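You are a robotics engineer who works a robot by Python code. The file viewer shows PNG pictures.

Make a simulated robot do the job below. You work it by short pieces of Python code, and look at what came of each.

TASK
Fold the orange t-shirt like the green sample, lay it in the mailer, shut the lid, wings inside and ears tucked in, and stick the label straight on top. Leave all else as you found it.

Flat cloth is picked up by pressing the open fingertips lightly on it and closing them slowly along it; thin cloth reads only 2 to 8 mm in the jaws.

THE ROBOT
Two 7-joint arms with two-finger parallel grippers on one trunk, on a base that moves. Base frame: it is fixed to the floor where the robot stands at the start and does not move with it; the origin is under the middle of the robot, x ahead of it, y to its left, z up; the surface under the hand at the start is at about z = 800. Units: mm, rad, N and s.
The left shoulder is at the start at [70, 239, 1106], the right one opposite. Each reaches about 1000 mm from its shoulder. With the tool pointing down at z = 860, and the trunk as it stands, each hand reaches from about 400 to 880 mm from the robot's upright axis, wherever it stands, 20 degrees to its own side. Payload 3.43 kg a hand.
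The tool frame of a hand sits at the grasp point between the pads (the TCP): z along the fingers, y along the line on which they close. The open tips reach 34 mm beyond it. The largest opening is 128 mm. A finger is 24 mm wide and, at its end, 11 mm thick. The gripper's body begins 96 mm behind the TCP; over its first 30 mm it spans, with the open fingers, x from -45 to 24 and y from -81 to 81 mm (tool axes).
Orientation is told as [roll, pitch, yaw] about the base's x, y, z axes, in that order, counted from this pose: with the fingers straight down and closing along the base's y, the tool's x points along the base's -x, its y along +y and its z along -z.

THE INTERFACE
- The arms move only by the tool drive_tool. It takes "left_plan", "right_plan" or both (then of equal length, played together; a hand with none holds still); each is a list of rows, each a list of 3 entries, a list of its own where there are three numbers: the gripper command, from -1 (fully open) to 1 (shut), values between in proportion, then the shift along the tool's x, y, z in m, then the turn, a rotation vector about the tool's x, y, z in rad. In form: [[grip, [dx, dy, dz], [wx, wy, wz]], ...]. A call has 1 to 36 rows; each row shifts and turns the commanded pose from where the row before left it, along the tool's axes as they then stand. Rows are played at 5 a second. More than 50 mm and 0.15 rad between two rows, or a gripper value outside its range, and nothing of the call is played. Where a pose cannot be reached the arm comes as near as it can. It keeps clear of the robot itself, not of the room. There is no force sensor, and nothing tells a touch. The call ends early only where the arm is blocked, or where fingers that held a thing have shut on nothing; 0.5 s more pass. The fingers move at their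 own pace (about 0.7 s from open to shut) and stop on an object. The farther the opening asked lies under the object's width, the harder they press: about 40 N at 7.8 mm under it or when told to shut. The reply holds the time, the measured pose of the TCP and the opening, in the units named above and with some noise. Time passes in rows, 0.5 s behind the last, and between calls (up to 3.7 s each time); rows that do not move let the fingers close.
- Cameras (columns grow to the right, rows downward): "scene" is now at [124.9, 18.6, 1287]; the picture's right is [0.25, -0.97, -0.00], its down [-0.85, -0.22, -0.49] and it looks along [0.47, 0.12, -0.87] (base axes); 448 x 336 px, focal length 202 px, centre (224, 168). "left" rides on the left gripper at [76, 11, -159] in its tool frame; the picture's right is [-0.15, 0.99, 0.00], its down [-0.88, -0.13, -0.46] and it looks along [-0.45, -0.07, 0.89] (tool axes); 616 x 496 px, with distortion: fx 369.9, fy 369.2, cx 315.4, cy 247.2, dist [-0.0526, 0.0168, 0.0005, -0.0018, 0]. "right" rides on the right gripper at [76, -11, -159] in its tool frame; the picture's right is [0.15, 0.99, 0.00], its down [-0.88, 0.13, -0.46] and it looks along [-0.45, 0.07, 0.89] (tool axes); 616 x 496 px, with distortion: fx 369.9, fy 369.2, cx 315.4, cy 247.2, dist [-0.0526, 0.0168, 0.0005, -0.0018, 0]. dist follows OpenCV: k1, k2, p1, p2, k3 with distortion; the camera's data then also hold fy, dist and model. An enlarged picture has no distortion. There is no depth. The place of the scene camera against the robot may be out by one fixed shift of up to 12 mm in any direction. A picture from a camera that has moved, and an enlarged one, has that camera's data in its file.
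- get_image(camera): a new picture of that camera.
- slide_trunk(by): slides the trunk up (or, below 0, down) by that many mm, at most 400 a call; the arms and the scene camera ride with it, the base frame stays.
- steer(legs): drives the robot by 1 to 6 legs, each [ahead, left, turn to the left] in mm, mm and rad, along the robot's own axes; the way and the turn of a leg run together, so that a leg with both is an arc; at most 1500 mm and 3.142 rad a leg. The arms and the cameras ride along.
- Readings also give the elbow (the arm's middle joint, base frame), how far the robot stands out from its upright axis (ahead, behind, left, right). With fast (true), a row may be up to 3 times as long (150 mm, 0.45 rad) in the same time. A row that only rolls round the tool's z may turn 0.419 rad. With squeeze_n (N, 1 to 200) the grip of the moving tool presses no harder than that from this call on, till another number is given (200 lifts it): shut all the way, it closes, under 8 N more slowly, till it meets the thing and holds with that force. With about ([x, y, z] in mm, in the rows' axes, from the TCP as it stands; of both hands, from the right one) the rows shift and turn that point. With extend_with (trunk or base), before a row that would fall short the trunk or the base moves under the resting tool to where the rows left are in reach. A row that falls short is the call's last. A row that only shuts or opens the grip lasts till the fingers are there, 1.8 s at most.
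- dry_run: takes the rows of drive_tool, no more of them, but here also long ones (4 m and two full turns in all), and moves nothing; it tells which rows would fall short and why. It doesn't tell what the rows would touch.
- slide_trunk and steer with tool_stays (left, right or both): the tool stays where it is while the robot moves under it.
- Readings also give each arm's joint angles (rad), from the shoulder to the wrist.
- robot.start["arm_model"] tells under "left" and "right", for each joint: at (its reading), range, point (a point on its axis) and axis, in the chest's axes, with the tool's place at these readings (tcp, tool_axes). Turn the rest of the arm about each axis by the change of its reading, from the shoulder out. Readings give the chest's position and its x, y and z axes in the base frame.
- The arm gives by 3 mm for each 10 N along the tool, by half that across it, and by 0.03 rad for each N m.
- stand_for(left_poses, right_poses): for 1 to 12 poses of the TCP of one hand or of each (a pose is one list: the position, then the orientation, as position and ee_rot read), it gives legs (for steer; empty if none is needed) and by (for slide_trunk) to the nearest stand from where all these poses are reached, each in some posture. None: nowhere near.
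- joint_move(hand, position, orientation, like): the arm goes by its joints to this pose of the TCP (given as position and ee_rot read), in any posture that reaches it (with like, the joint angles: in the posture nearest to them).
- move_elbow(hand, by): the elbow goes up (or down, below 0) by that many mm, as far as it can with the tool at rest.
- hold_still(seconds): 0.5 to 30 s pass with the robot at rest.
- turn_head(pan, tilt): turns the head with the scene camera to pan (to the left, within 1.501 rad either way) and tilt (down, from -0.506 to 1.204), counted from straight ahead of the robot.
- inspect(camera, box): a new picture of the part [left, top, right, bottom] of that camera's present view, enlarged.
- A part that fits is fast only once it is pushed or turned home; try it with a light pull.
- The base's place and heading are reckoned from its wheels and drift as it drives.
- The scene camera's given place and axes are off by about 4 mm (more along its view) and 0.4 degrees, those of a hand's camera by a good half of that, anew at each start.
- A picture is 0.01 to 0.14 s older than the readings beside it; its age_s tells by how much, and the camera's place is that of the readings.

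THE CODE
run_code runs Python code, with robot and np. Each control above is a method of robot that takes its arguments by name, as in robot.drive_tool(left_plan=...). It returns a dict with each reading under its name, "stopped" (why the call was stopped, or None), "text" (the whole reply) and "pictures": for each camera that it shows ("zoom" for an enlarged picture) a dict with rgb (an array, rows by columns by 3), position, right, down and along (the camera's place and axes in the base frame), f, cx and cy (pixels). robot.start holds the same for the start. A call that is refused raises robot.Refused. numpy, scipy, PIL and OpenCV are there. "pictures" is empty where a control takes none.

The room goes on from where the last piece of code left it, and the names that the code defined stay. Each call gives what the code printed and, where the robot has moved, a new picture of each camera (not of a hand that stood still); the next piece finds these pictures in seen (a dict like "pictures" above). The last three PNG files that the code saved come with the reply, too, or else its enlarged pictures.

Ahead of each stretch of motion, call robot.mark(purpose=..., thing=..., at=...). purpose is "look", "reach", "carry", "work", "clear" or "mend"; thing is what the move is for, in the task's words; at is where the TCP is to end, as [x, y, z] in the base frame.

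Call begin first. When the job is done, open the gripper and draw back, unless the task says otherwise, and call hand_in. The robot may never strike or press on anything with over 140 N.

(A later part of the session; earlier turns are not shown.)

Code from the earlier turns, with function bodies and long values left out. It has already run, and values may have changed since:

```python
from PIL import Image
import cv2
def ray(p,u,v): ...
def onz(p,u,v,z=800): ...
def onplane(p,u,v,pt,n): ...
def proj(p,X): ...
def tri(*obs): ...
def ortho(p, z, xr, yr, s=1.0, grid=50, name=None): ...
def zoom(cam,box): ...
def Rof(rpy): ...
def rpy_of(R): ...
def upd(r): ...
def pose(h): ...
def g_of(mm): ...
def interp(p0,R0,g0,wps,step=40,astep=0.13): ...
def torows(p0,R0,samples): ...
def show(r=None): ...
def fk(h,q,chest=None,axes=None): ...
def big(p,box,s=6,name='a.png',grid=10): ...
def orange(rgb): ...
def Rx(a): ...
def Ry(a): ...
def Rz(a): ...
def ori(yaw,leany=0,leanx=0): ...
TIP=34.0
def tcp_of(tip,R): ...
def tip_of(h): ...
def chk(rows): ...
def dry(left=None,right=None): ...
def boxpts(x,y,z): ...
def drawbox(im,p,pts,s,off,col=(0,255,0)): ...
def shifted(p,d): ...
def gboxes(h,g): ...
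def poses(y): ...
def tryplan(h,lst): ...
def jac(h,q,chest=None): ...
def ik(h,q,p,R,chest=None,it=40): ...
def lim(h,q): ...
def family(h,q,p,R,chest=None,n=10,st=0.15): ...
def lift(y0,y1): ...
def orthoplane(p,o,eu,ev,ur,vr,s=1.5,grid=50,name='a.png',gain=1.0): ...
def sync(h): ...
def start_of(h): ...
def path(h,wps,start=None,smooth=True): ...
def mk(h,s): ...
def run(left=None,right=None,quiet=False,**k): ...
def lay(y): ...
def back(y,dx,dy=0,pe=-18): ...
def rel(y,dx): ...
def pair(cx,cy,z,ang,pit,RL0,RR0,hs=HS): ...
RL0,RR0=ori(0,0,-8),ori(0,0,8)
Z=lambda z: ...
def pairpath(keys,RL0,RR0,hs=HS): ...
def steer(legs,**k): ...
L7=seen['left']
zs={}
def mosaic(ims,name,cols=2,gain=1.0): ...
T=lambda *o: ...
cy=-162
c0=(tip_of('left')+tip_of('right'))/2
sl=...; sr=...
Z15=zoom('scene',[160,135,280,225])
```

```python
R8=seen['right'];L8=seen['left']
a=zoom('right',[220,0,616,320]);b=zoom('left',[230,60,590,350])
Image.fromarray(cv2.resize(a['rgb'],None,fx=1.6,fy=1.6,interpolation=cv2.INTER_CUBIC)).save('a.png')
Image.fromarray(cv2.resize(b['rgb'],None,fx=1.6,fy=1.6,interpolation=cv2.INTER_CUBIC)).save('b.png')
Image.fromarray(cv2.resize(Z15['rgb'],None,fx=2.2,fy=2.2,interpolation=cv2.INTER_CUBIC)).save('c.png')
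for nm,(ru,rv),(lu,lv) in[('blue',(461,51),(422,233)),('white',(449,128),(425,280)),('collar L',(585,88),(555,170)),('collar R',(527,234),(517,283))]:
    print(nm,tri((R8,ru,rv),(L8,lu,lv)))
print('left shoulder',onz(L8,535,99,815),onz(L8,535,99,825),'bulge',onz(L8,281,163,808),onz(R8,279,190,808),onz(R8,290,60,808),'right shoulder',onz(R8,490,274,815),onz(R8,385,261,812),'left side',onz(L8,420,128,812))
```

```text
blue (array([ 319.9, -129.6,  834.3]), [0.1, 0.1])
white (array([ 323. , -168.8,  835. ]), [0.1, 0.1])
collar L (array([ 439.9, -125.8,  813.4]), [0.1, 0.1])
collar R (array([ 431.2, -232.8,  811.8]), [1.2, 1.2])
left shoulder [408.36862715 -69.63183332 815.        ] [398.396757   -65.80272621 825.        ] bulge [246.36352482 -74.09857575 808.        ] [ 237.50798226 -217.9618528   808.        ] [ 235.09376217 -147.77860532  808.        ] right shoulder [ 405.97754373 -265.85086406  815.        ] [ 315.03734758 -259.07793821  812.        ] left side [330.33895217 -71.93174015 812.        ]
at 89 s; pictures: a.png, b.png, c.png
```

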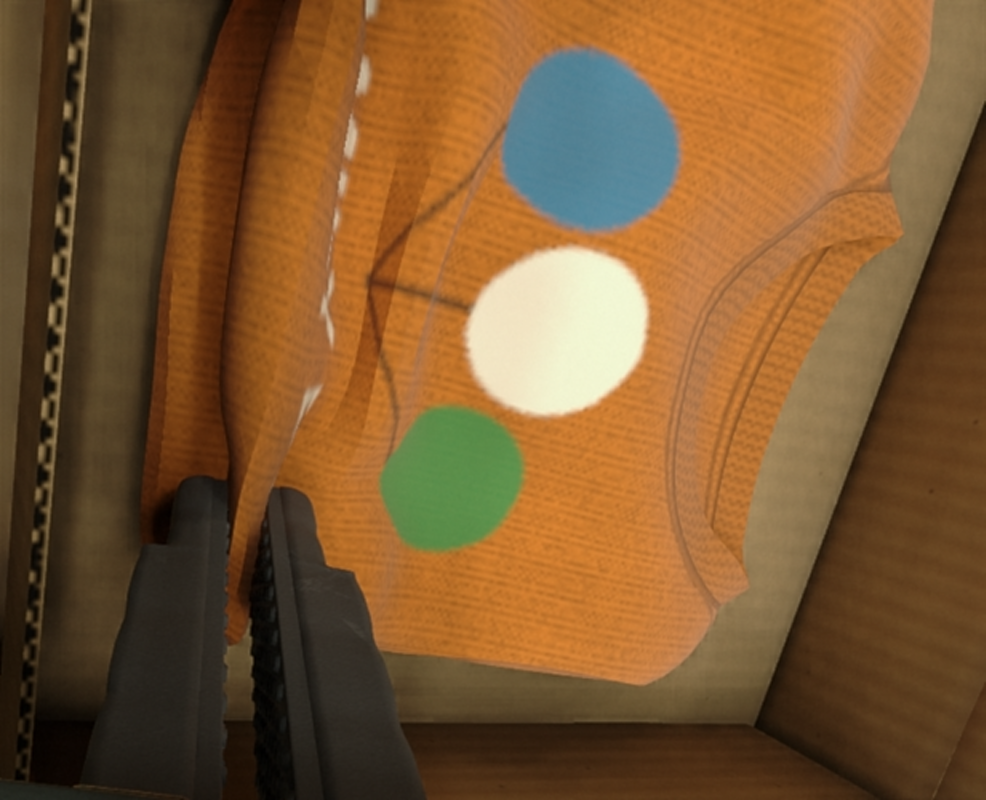

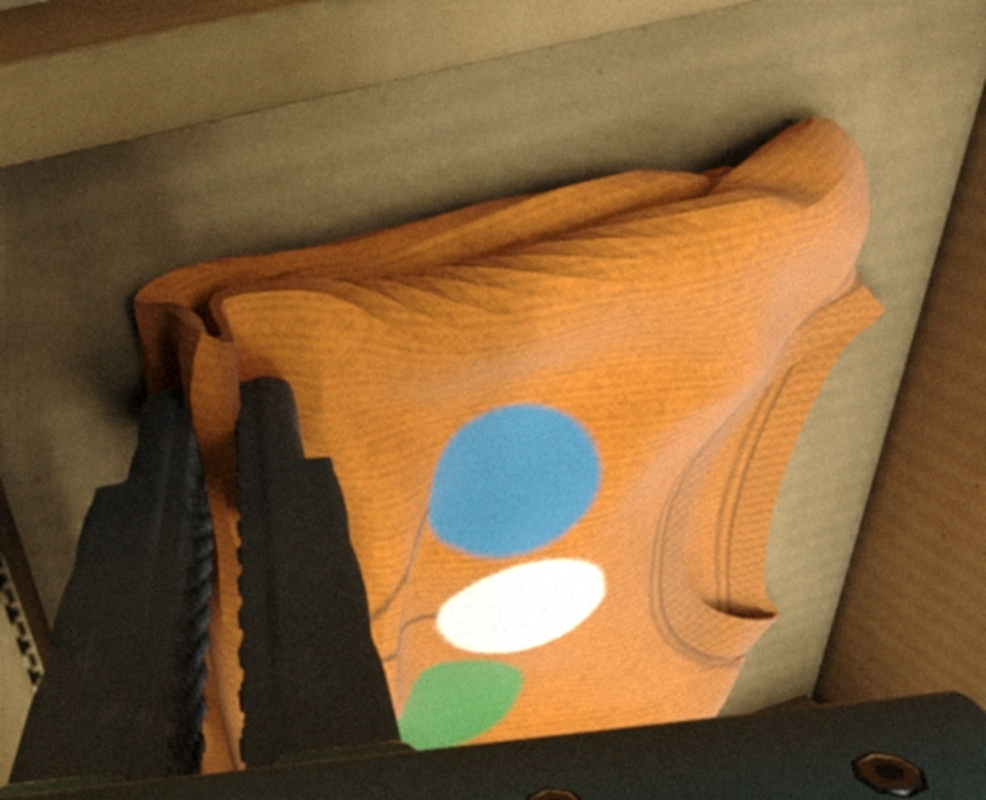

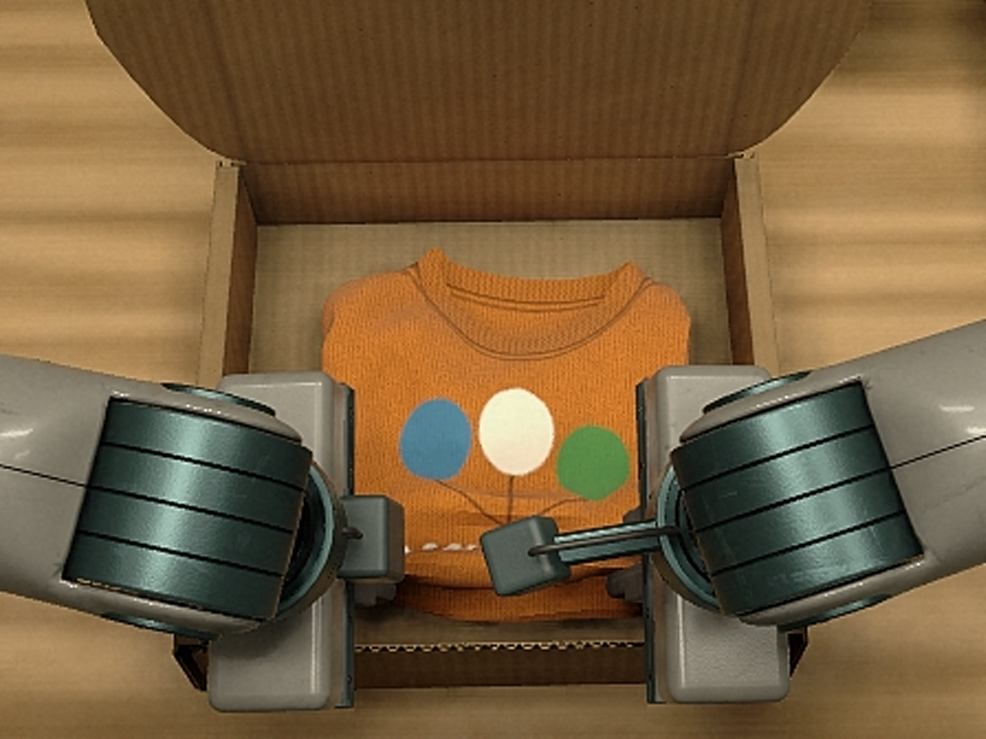

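```python
cy=-157
sl,sr=pairpath([(256,-162,826,-90,-15,0,0),(285,-162,890,-90,-18,0,4),(345,-161,965,-90,-23,0,4),(405,-159,1012,-90,-28,0,4),(440,cy,1018,-89,-31,0,4),(442,cy,1003,-89,-31,0,3),(433,cy,984,-89,-31,0,3),(400,cy,977,-89,-29,0,3),(360,cy,962,-89,-26,0,3),(315,cy,925,-89,-22,0,3),(279,cy,872,-89,-18,0,3),(255,cy,828,-89,-15,0,4)],RL0,RR0)
dry(sl[:15],sr[:15])
dry(sl[1::2],sr[1::2])
```

```text
{'left_plan': (15, (np.float64(24.9), np.float64(0.024))), 'right_plan': (15, (np.float64(24.9), np.float64(0.024)))} every row is in reach
{'left_plan': (19, (np.float64(47.3), np.float64(0.049))), 'right_plan': (19, (np.float64(47.3), np.float64(0.049)))} every row is in reach
at 89 s; pictures: scene
```

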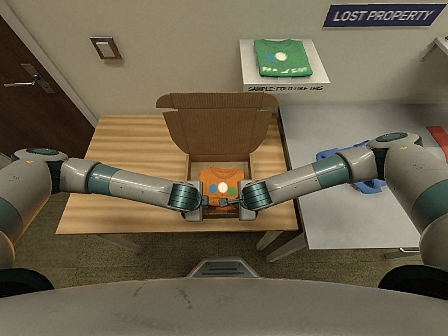

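```python
robot.mark(purpose='mend',thing='orange t-shirt',at=[424,-90,1040])
r=run(sl[:17],sr[:17])
Z16=zoom('scene',[160,110,280,200]);Image.fromarray(np.clip(cv2.resize(Z16['rgb'],None,fx=2,fy=2,interpolation=cv2.INTER_CUBIC)*1.3,0,255).astype(np.uint8)).save('a.png')
```

```text
left tip [ 440.6  -94.2 1015.2] err [ 0.5 -0.2  0.4] rot err [-0.1  0.   0.2] gap 7.3 elbow [279.0, 277.0, 1298.0] q [1.232, 0.569, -1.707, 2.121, 0.595, -1.353, 0.113]
right tip [ 442.2 -219.6 1015.7] err [ 0.2  0.4 -0.2] rot err [-0.1 -0.1  0.1] gap 7.1 elbow [289.0, -586.0, 1324.0] q [1.319, 0.51, -1.806, 2.089, -2.515, 1.3, 0.136]
at 93 s; pictures: scene, right, left, a.png
```

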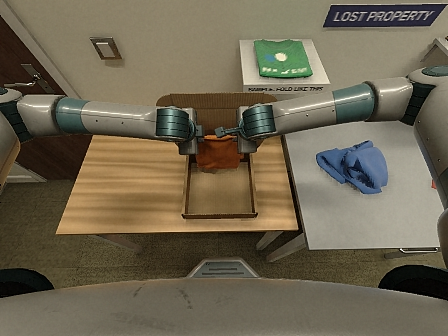

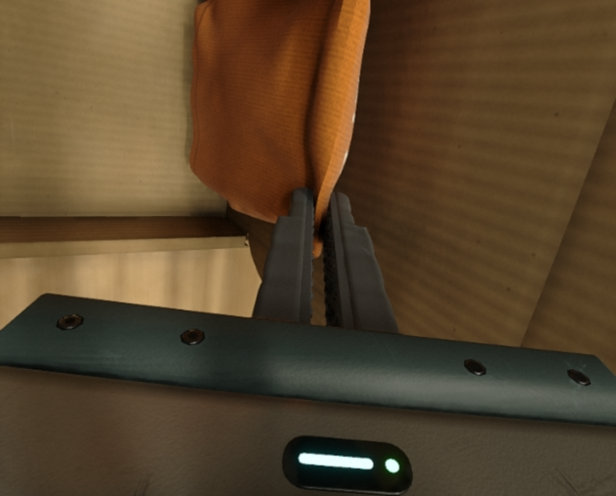

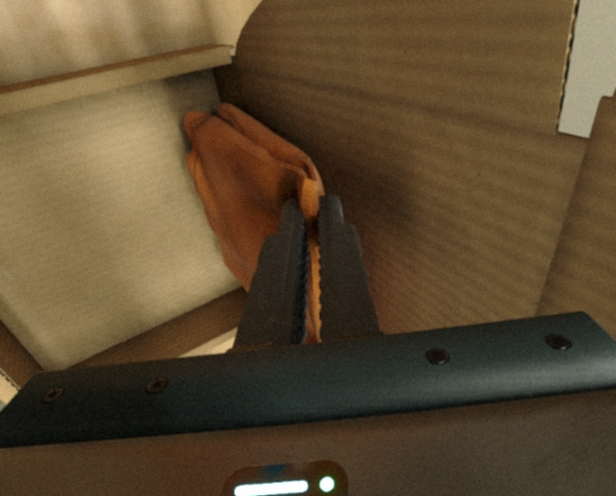

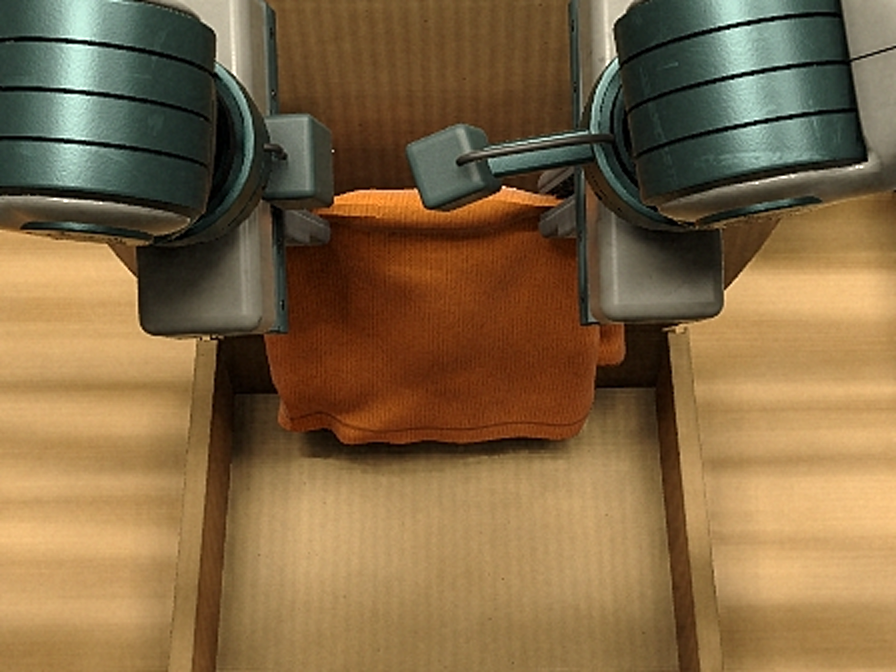

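```python
R9=seen['right'];L9=seen['left']
# fit the head camera's shift on the mailer's floor corners
for d in[(0,-10,10),(0,-10,0)]:
    Zs=shifted(Z16,d);print(d,onz(Zs,234/2,394/2,803).round(1),onz(Zs,658/2,387/2,803).round(1))
Zs=shifted(Z16,(0,-12,8))
print(tri((R9,191,165),(Zs,580/2,432/2)),tri((L9,184,120),(Zs,280/2,428/2)))
print('collar half right',onplane(Zs,624/2,358/2,(455,0,0),(1,0,0)).round(0),'left',onplane(L9,224,103,(455,0,0),(1,0,0)).round(0))
a=zoom('right',[150,60,390,300]);b=zoom('left',[150,60,390,300]);mosaic([a,b],'a.png',gain=1.5)
```

```text
(0, -10, 10) [472.3 -25.  803. ] [ 473.9 -293.2  803. ]
(0, -10, 0) [466.2 -26.8 803. ] [ 467.8 -291.7  803. ]
(array([ 425. , -235.7,  826.2]), [6.6, 6.6]) (array([418.9, -65.2, 851.8]), [1.1, 1.1])
collar half right [ 455. -267.  866.] left [455. -60. 857.]
at 97 s; pictures: a.png
```

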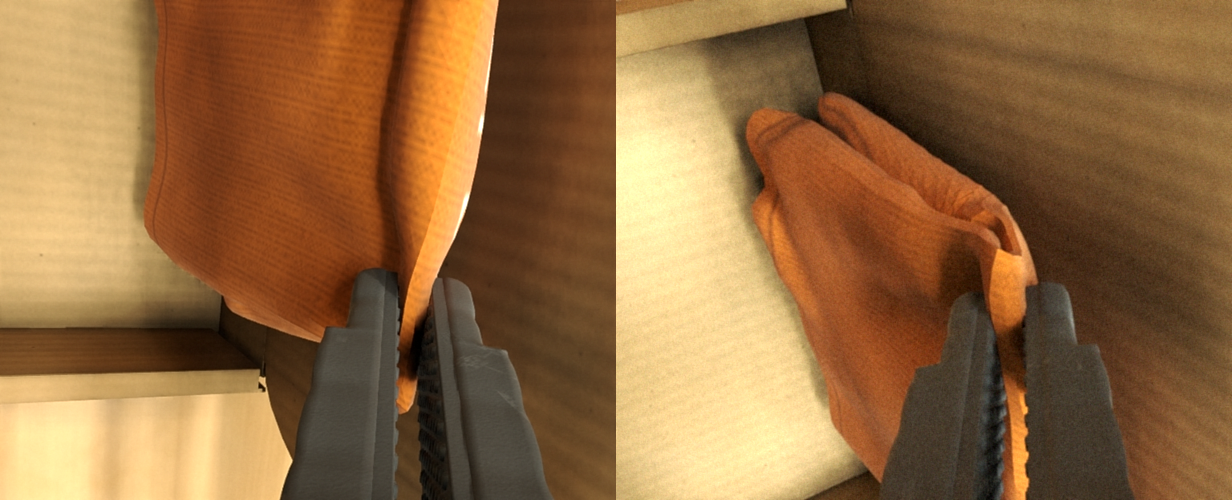

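```python
c0=(start_of('left')[0]+start_of('right')[0])/2
sl,sr=pairpath([(c0[0],c0[1],c0[2],-89,-31,0,0),(444,-156,990,-89,-31,0,3),(421,-156,983,-89,-30,0,3),(388,-156,975,-89,-28,0,3),(352,-156,959,-89,-25,0,3),(312,-156,924,-89,-22,0,3),(278,-156,875,-89,-18,0,3),(254,-156,829,-89,-15,0,5)],RL0,RR0)
r=run(sl,sr)
Z15=zoom('scene',[160,135,280,225]);R8=seen['right'];L8=seen['left']
ortho(shifted(Z15,(0,-8,0)),815,(170,520),(-330,10),2.2,name='a.png',grid=25)
a=zoom('right',[220,0,616,320]);b=zoom('left',[230,60,590,350]);mosaic([a,b],'b.png')
```

```text
left tip [252.8 -93.7 829.3] err [-0.2 -0.5  0.6] rot err [-0.3 -0.1  0.2] gap 7.3 elbow [213.0, 270.0, 1176.0] q [0.883, 0.545, -1.861, 2.1, 0.417, -1.293, 0.246]
right tip [ 255.1 -218.4  829.2] err [-0.   0.5 -0.1] rot err [ 0.  -0.1  0. ] gap 7.1 elbow [236.0, -573.0, 1197.0] q [0.984, 0.471, -1.972, 2.07, -2.683, 1.25, 0.29]
at 103 s; pictures: scene, right, left, a.png, b.png
```

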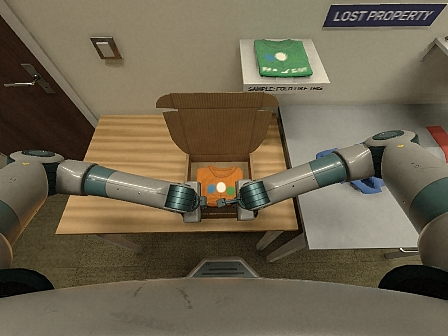

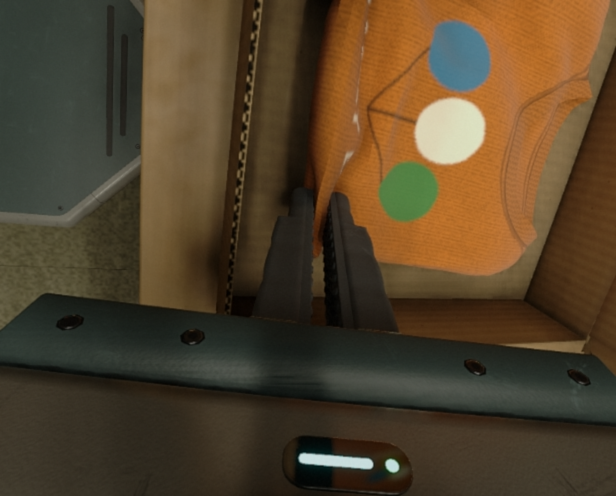

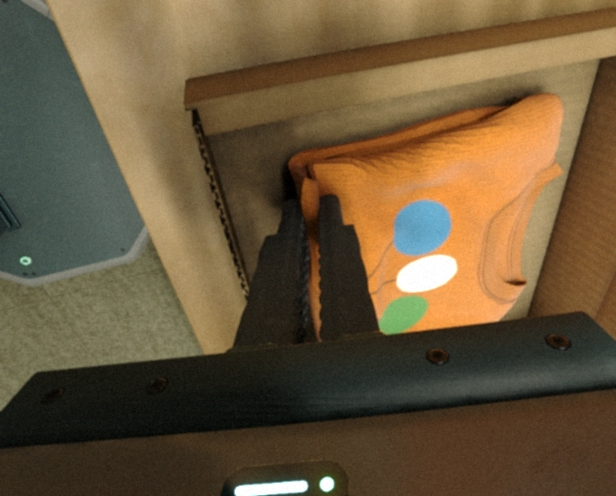

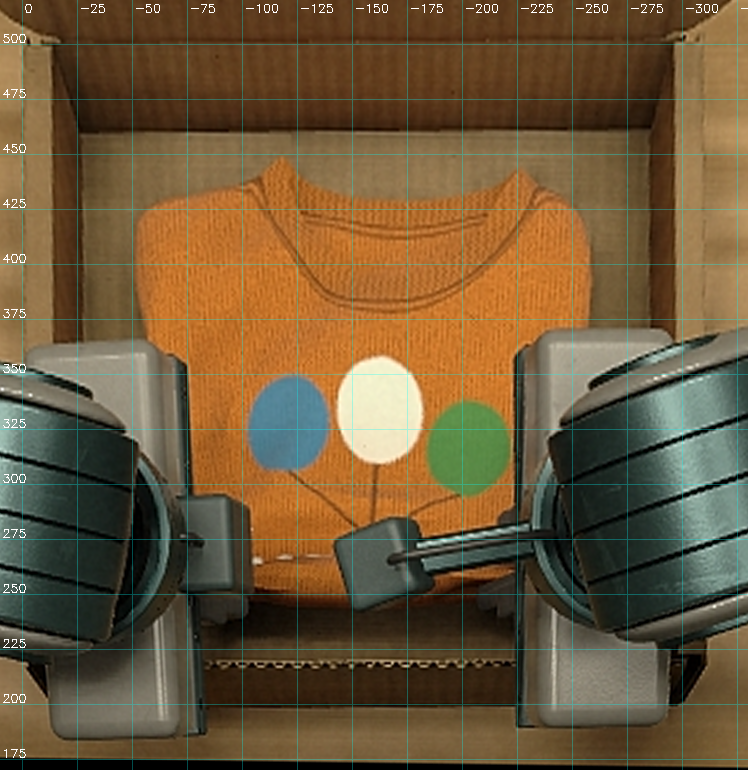

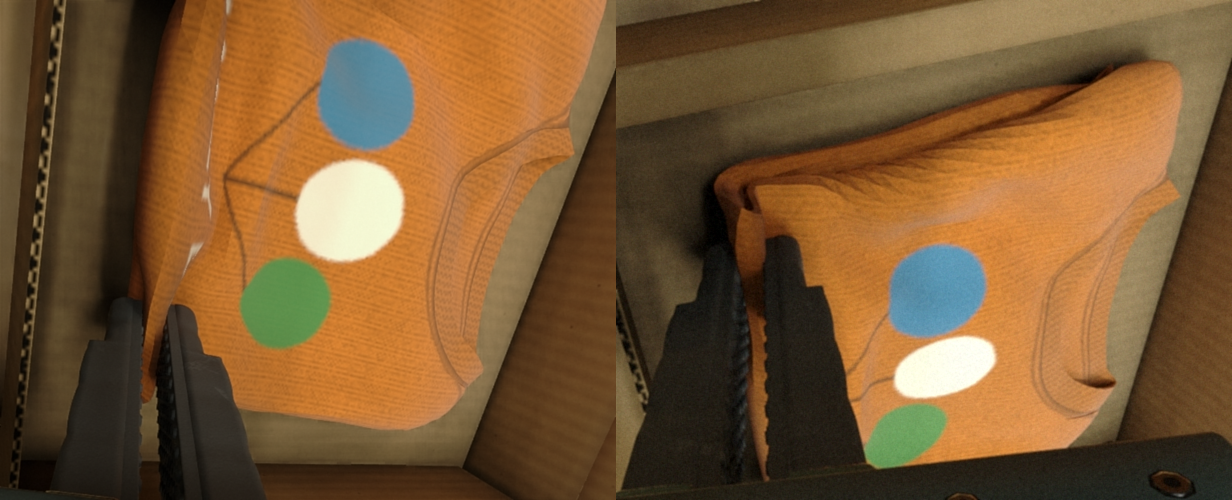

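```python
sl,sr=pairpath([(254,-156,829,-89,-15,0,0),(253,-156,826,-89,-15,16,2),(253,-156,829,-89,-15,27,2),(248,-156,862,-89,-12,30,3)],RL0,RR0)
l2=path('left',[((262,-70,905),ori(-89,10,-6),30,3),((300,-45,930),ori(-90,8,0),20,4)],start=(sl[-1][0]+sl[-1][1][:,2]*TIP,sl[-1][1],30))
r2=path('right',[((262,-243,905),ori(-89,-10,-6),30,3),((300,-270,930),ori(-90,-8,0),20,4)],start=(sr[-1][0]+sr[-1][1][:,2]*TIP,sr[-1][1],30))
robot.mark(purpose='clear',thing='orange t-shirt',at=[300,-40,964])
r=run(sl+l2,sr+r2)
Z17=zoom('scene',[160,135,280,225]);R10=seen['right'];L10=seen['left']
ortho(shifted(Z17,(0,-8,0)),818,(170,520),(-330,10),2.2,name='a.png',grid=25)
Z18=zoom('scene',[240,25,325,89]);ortho(Z18,1184,(500,820),(-530,-220),2.2,grid=25,name='b.png')
```

```text
left tip [300.5 -46.2 930.1] err [ 0.3 -1.2  0.1] rot err [ 0.1 -0.3 -0.1] gap 19.5 elbow [250.0, 315.0, 1284.0] q [1.176, 0.672, -1.765, 2.098, 1.072, -1.225, -0.052]
right tip [ 300.1 -269.3  930.2] err [0.2 0.5 0.1] rot err [0.3 0.1 0. ] gap 19.1 elbow [260.0, -628.0, 1304.0] q [1.258, 0.618, -1.864, 2.073, -2.037, 1.154, -0.023]
at 107 s; pictures: scene, right, left, a.png, b.png
```

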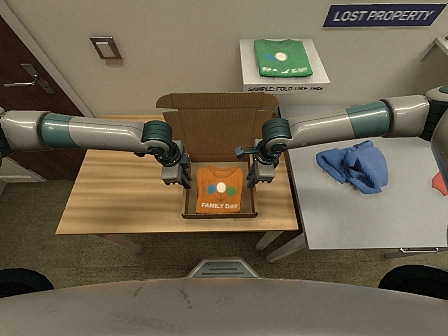

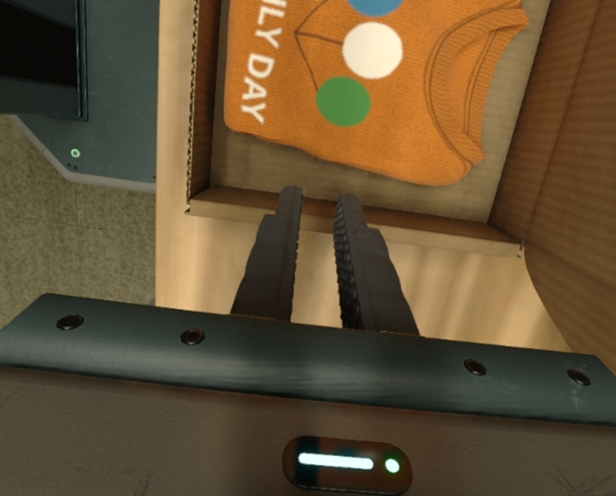

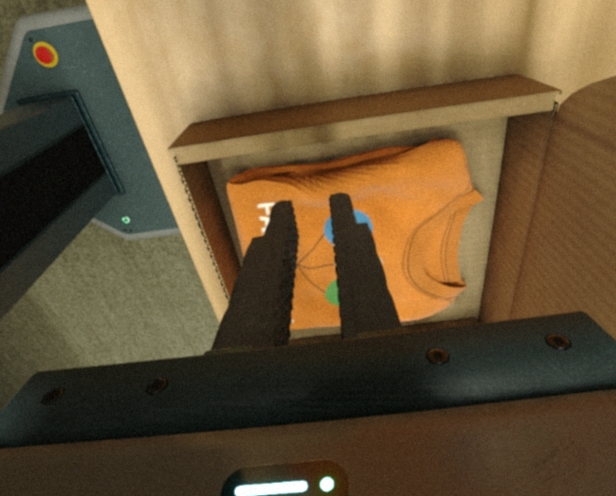

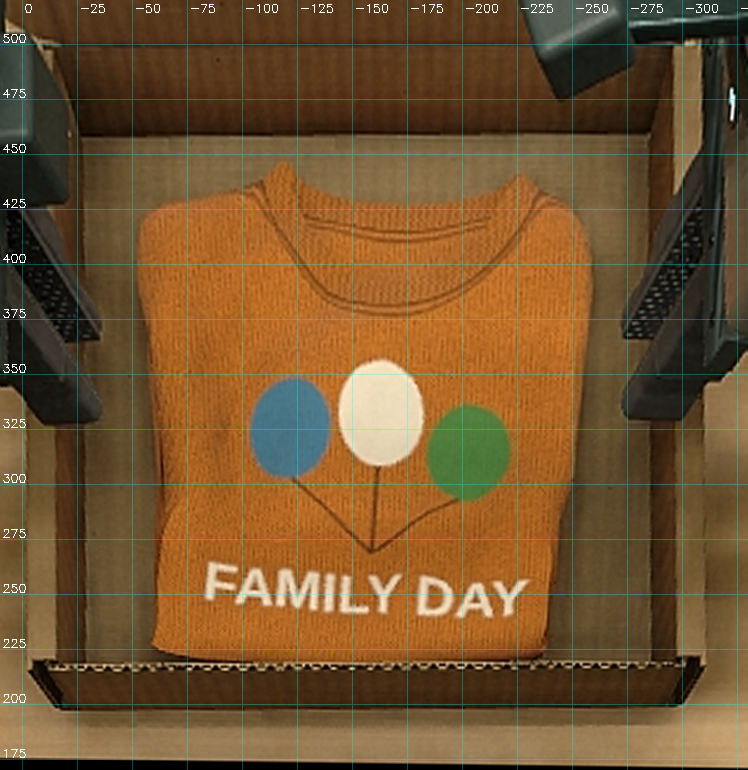

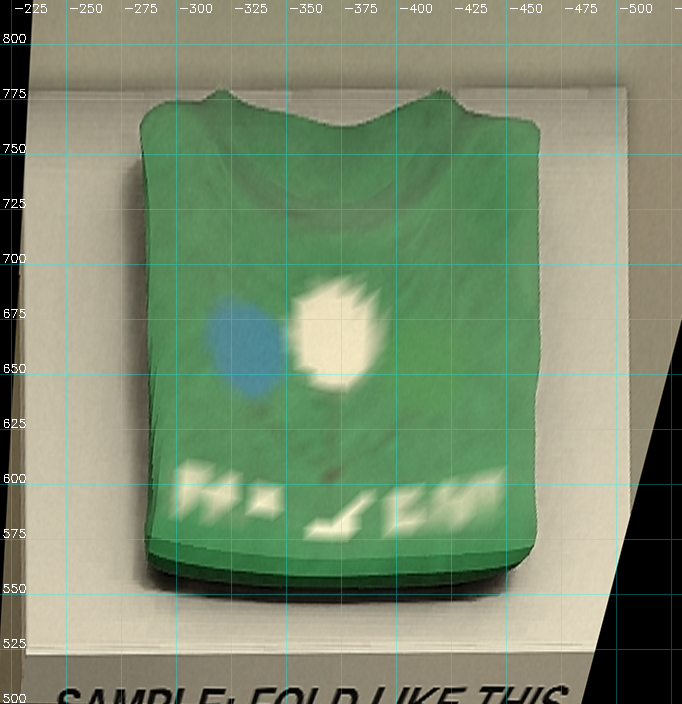

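```python
Zs=shifted(Z17,(0,-8,0))
def sc(x,y): return (Zs,*proj(Zs,[x,y,818]))
def o2(c,r_): return 520-r_/2.2,10-c/2.2
for nm,oc,rp in[('white',(381,413),(372,50)),('green',(469,452),(343,102)),('knot',(372,551),(295,34)),('Y end',(527,582),(265,107)),('collarL',(284,162),(527,21)),('collarR',(521,174),(484,157)),('scoop',(387,304),(431,70)),('corner',(546,654),(226,126))]:
    print(nm,tri(sc(*o2(*oc)),(R10,*rp)))
print('floor corner',onz(R10,487,222,803),o2(651,134))
a=zoom('right',[200,0,540,274]);b=zoom('left',[200,90,520,348])
Image.fromarray(cv2.resize(a['rgb'],None,fx=1.5,fy=1.5,interpolation=cv2.INTER_CUBIC)).save('a.png')
Image.fromarray(cv2.resize(b['rgb'],None,fx=1.5,fy=1.5,interpolation=cv2.INTER_CUBIC)).save('b.png')
```

```text
white (array([ 206.7, -168.7, 1041.3]), [23.3, 23.3])
green (array([  81.2, -185.6, 1345.4]), [9.0, 9.0])
knot (array([ 196. , -164.5, 1007.7]), [4.2, 4.2])
Y end (array([ 171. , -190.4, 1084.8]), [21.2, 21.2])
collarL (array([433.1, -96.1, 786.9]), [34.9, 34.9])
collarR (array([ 539. , -207.8,  633.8]), [32.9, 32.9])
scoop (array([ 320.1, -152. ,  868.3]), [35.1, 35.1])
corner (array([ 191.2, -201.3,  932.4]), [27.3, 27.3])
floor corner [ 400.76005449 -219.93085541  803.        ] (459.0909090909091, -285.9090909090909)
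at 107 s; pictures: a.png, b.png
```

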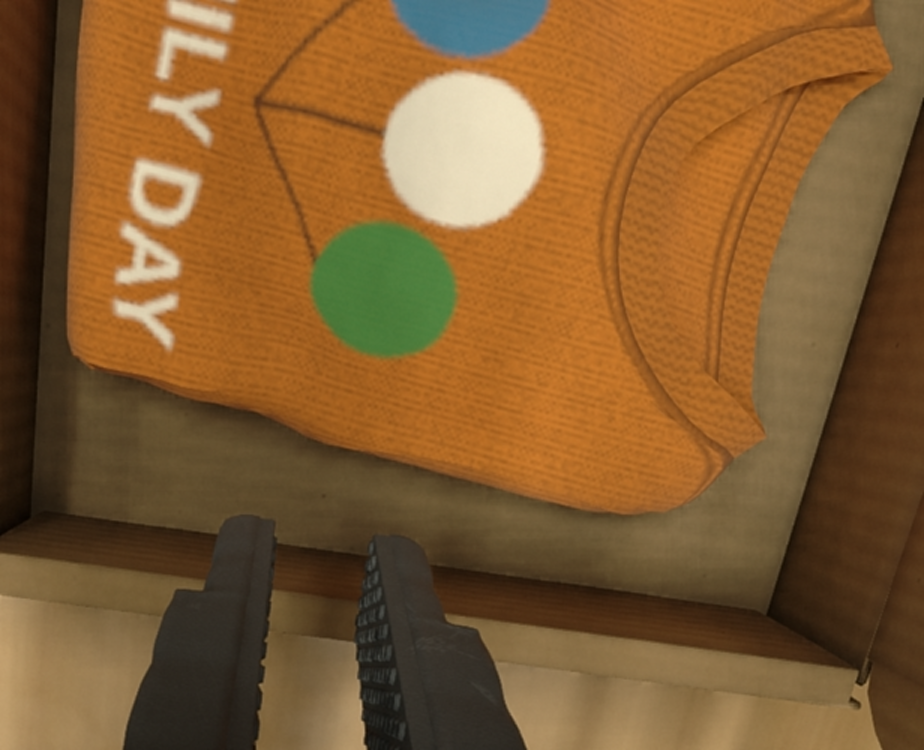

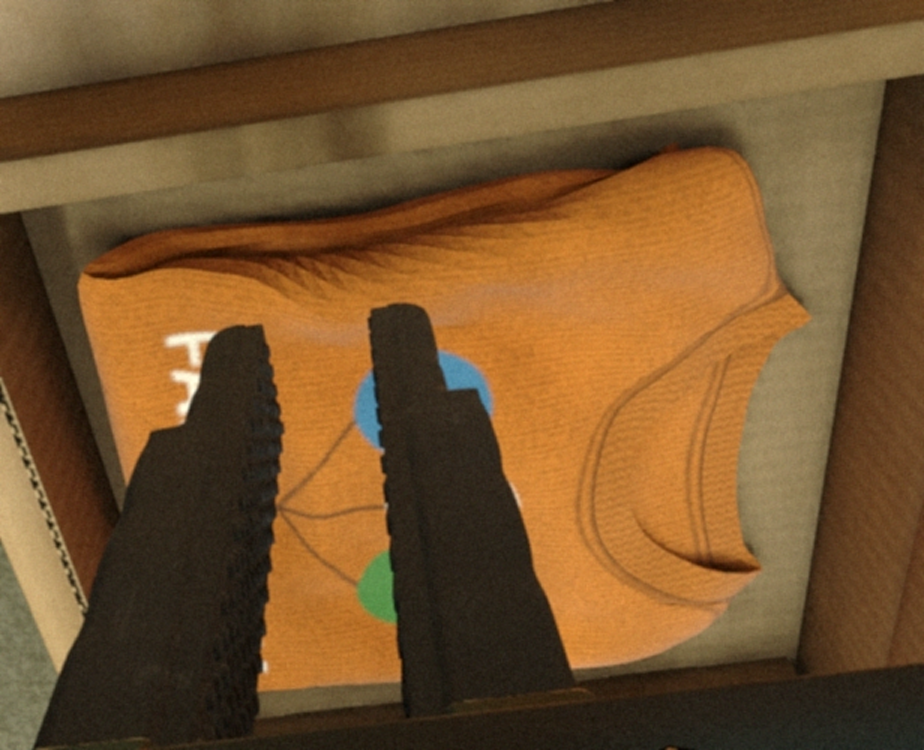

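```python
def img(c): return robot.get_image(camera=c)['pictures'][c]
R10=img('right');L10=img('left')
for nm,rp,lp in[('knot',(295,34),(297.5,267.5)),('collarL',(527,21),(481,199)),('collarR',(484,157),(464,286)),('scoop',(425,68),(402,262))]:
    print(nm,tri((L10,*lp),(R10,*rp)))
for nm,oc,rp in[('white',(381,413),(372,50)),('green',(469,452),(343,102)),('knot',(372,551),(295,34)),('Y end',(527,582),(265,107)),('corner',(546,654),(226,126))]:
    print(nm,tri(sc(*o2(*oc)),(R10,*rp)))
ortho(R10,812,(190,480),(-300,-110),2.5,name='a.png',grid=25);ortho(L10,812,(190,480),(-300,-10),2.5,name='b.png',grid=25)
```

```text
knot (array([ 269.8, -161.4,  829. ]), [0.8, 0.8])
collarL (array([ 446.3, -120.9,  816.5]), [0.2, 0.2])
collarR (array([ 440.6, -227.2,  815.8]), [1.1, 1.1])
scoop (array([ 370. , -169.7,  831.6]), [0.6, 0.6])
white (array([ 329.2, -163. ,  825.1]), [0.3, 0.3])
green (array([ 314.1, -202.8,  819.1]), [0.3, 0.3])
knot (array([ 269.9, -159.1,  816.9]), [0.0, 0.0])
Y end (array([ 252.9, -222.2,  829. ]), [6.7, 6.7])
corner (array([ 222.9, -236.3,  817.6]), [1.9, 1.9])
at 107 s; pictures: a.png, b.png
```

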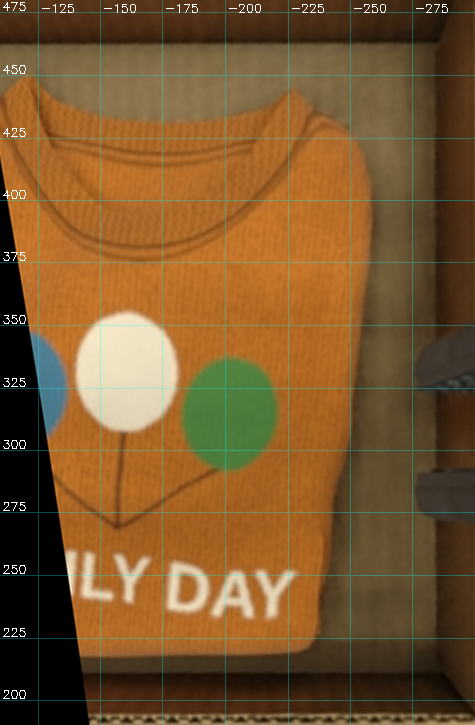

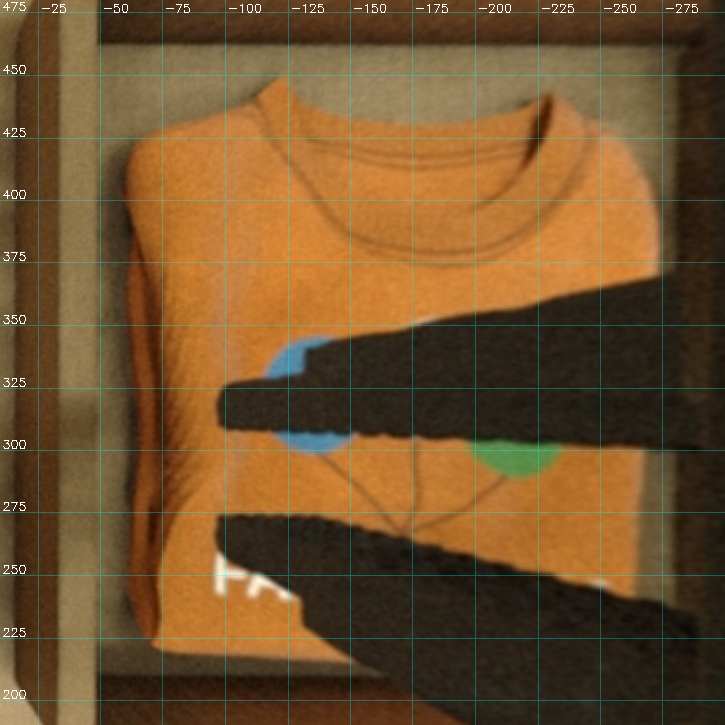

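```python
RT=ori(-90,0,-12)
sl=path('left',[((385,-62,865),RT,0,5),((402,-64,825),RT,0,3),((402,-64,809),RT,0,3)])
sr=path('right',[((382,-252,865),RT,0,5),((398,-250,825),RT,0,3),((398,-250,809),RT,0,3)])
robot.mark(purpose='work',thing='orange t-shirt',at=[391,-250,842])
r=run(sl,sr)
```

```text
left tip [402.  -65.7 812.2] err [-0.  -1.5  3.1] rot err [-0.3 -0.1 -0. ] gap 0.0 elbow [265.0, 232.0, 1221.0] q [1.049, 0.45, -1.824, 1.674, 0.782, -1.152, -0.07]
right tip [ 397.7 -249.   811.1] err [-0.3  1.   2. ] rot err [ 0.  -0.1  0.2] gap 0.0 elbow [276.0, -540.0, 1239.0] q [1.119, 0.389, -1.934, 1.658, -2.325, 1.105, -0.01]
at 109 s; pictures: scene, right, left
```

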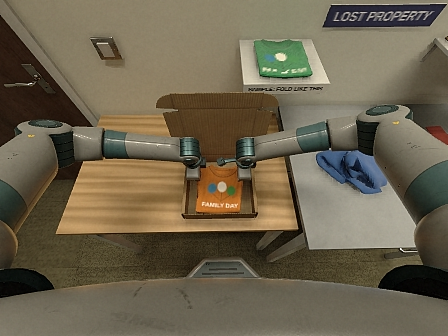

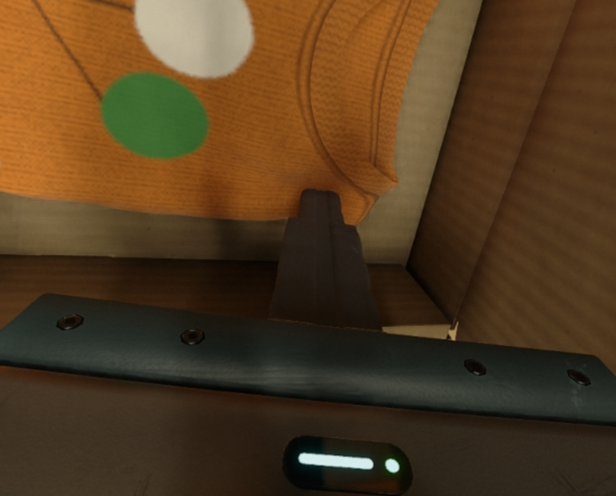

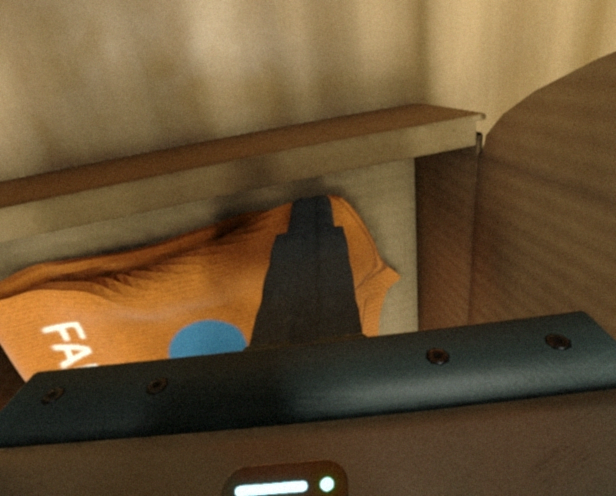

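```python
RTl=ori(-90,5,-12);RTr=ori(-90,-5,-12)
sl=path('left',[((402,-76,810),RTl,0,6),((402,-76,810),RTl,0,1),((398,-72,845),RTl,0,3),((360,-30,930),ori(-90,8,-8),0,5)])
sr=path('right',[((398,-227,810),RTr,0,6),((398,-227,810),RTr,0,1),((394,-233,845),RTr,0,3),((360,-285,930),ori(-90,-8,-8),0,5)])
dry(sl,sr)
r=run(sl,sr)
Z19=zoom('scene',[160,135,280,225]);R11=img('right');L11=img('left')
ortho(shifted(Z19,(0,-8,0)),818,(170,520),(-330,10),2.2,name='a.png',grid=25)
```

```text
{'left_plan': (15, (np.float64(25.6), np.float64(0.017))), 'right_plan': (15, (np.float64(26.6), np.float64(0.017)))} every row is in reach
left tip [360.1 -30.8 930.2] err [-0.  -0.9  0.2] rot err [ 0.1 -0.2  0.2] gap 0.0 elbow [248.0, 323.0, 1293.0] q [1.197, 0.693, -1.77, 2.04, 0.965, -1.175, -0.087]
right tip [ 360.2 -284.5  929.7] err [ 0.3  0.6 -0.2] rot err [-0.2  0.1  0.2] gap 0.0 elbow [260.1, -633.0, 1315.0] q [1.288, 0.632, -1.885, 2.016, -2.147, 1.108, -0.049]
at 113 s; pictures: scene, right, left, a.png
```

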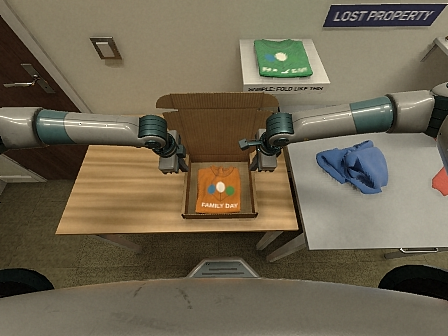

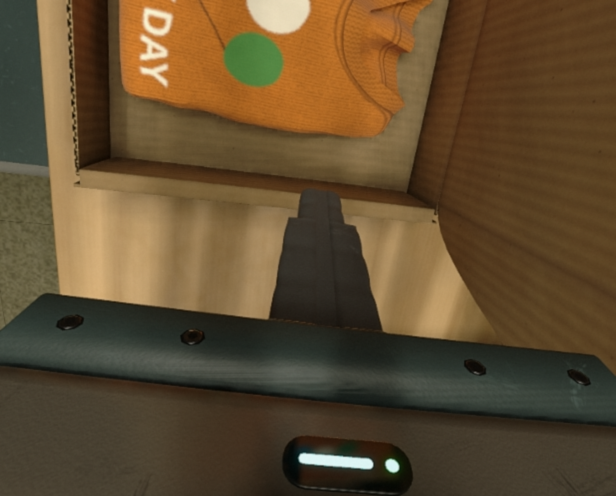

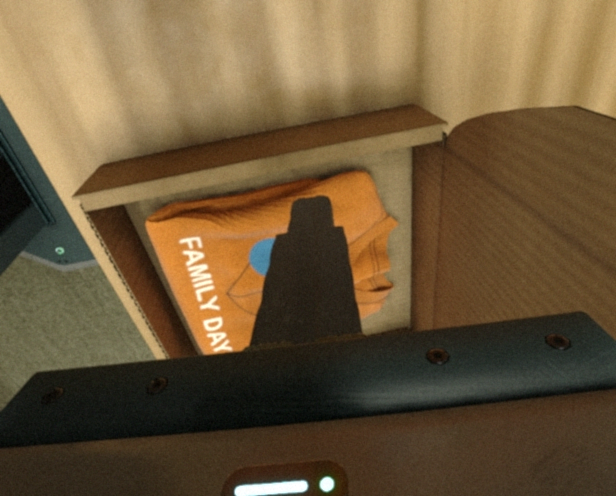

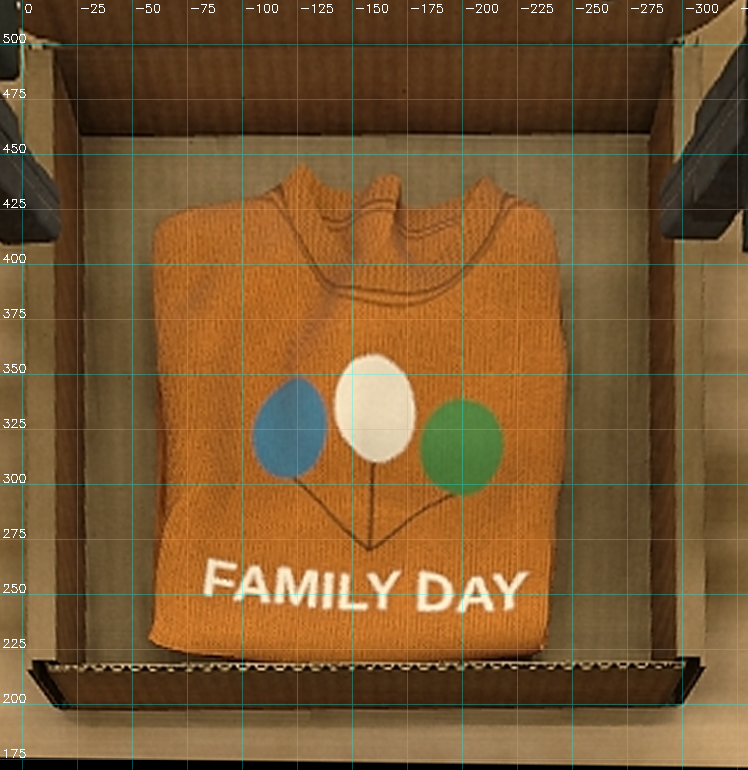

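```python
a=zoom('right',[200,0,460,210]);b=zoom('left',[210,150,430,327]);mosaic([a,b],'a.png',gain=1.2)
Z20=zoom('scene',[145,80,295,192]);Image.fromarray(np.clip(cv2.resize(Z20['rgb'],None,fx=2.4,fy=2.4,interpolation=cv2.INTER_CUBIC)*1.5,0,255).astype(np.uint8)).save('b.png')
Zs=shifted(Z19,(0,-8,0))
for nm,oc,rp in[('white',(375,408),(277,6)),('green',(462,447),(253,59)),('pucker',(385,176),(412,40))]:
    print(nm,tri(sc(*o2(*oc)),(R11,*rp)))
print('knot',tri((L11,227,291),sc(*o2(370,549))))
```

```text
white (array([ 330.4, -161.4,  826. ]), [0.9, 0.9])
green (array([ 316.4, -199.4,  819.4]), [0.5, 0.5])
pucker (array([ 435.2, -165.2,  826. ]), [0.2, 0.2])
knot (array([ 270. , -158.7,  821.2]), [0.8, 0.8])
at 113 s; pictures: a.png, b.png
```

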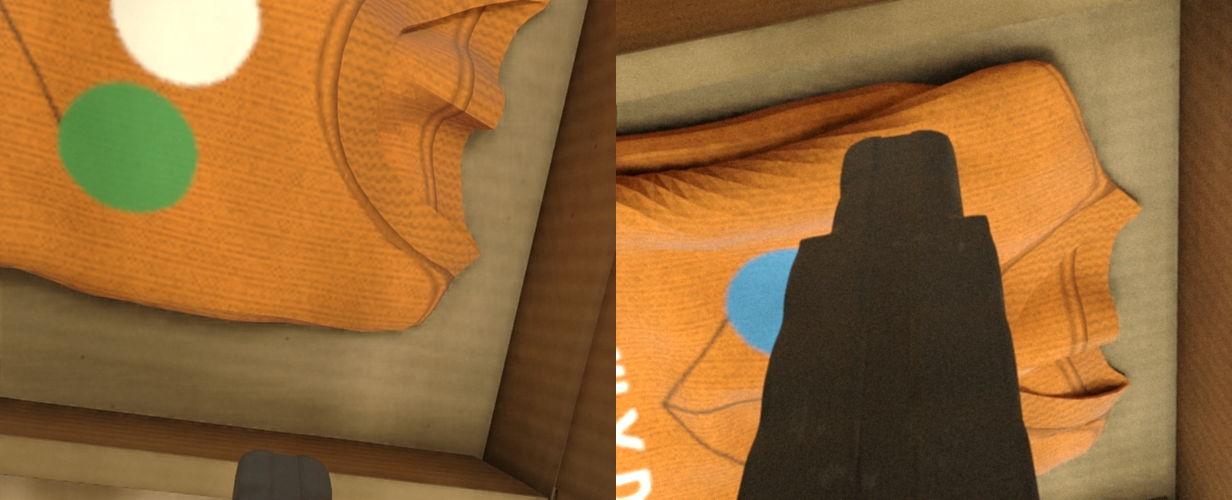

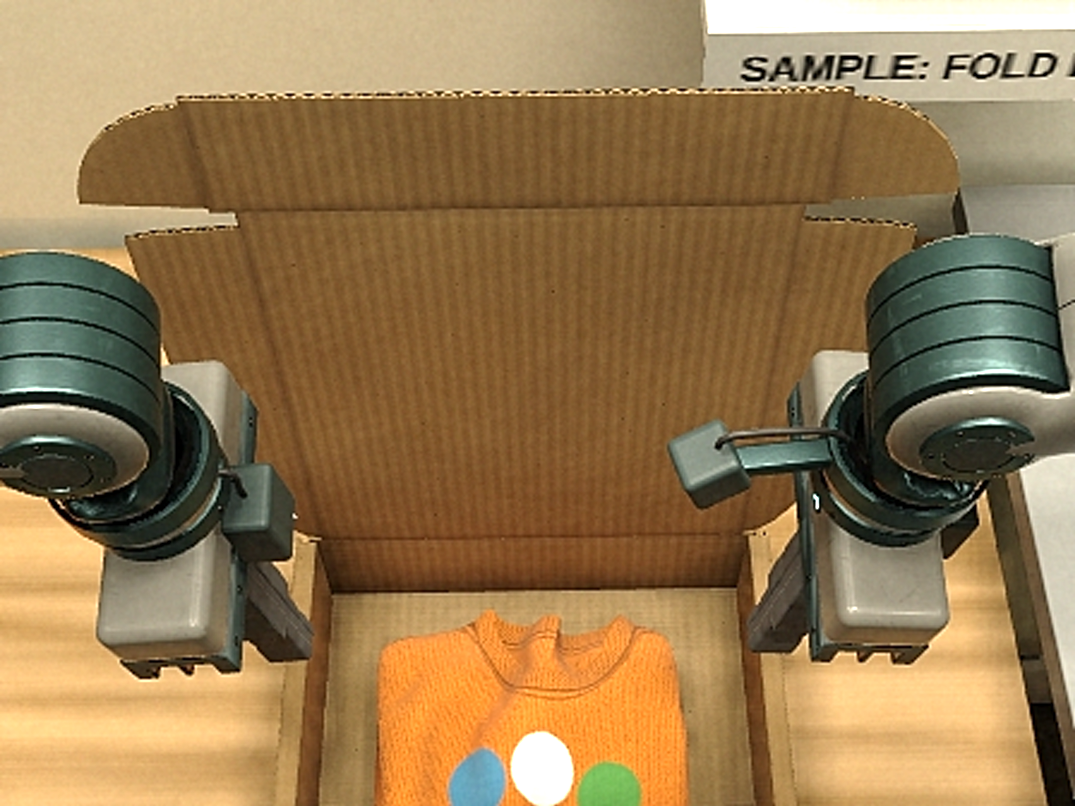

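```python
S11=img('scene')
Za=zoom('scene',[150,84,206,126]);Zb=zoom('scene',[234,84,290,126])
mosaic([np.clip(cv2.resize(z['rgb'],None,fx=1.5,fy=1.5,interpolation=cv2.INTER_CUBIC)*1.5,0,255).astype(np.uint8) for z in(Za,Zb)],'a.png')
orthoplane(shifted(Z20,(0,-8,0)),(467,0,0),(0,1,0),(0,0,1),(60,-380),(1230,820),2.2,grid=25,name='b.png',gain=1.5)
orthoplane(L9,(467,0,0),(0,1,0),(0,0,1),(60,-380),(1230,820),2.2,grid=25,name='c.png',gain=1.3)
```

```text
at 113 s; pictures: a.png, b.png, c.png
```

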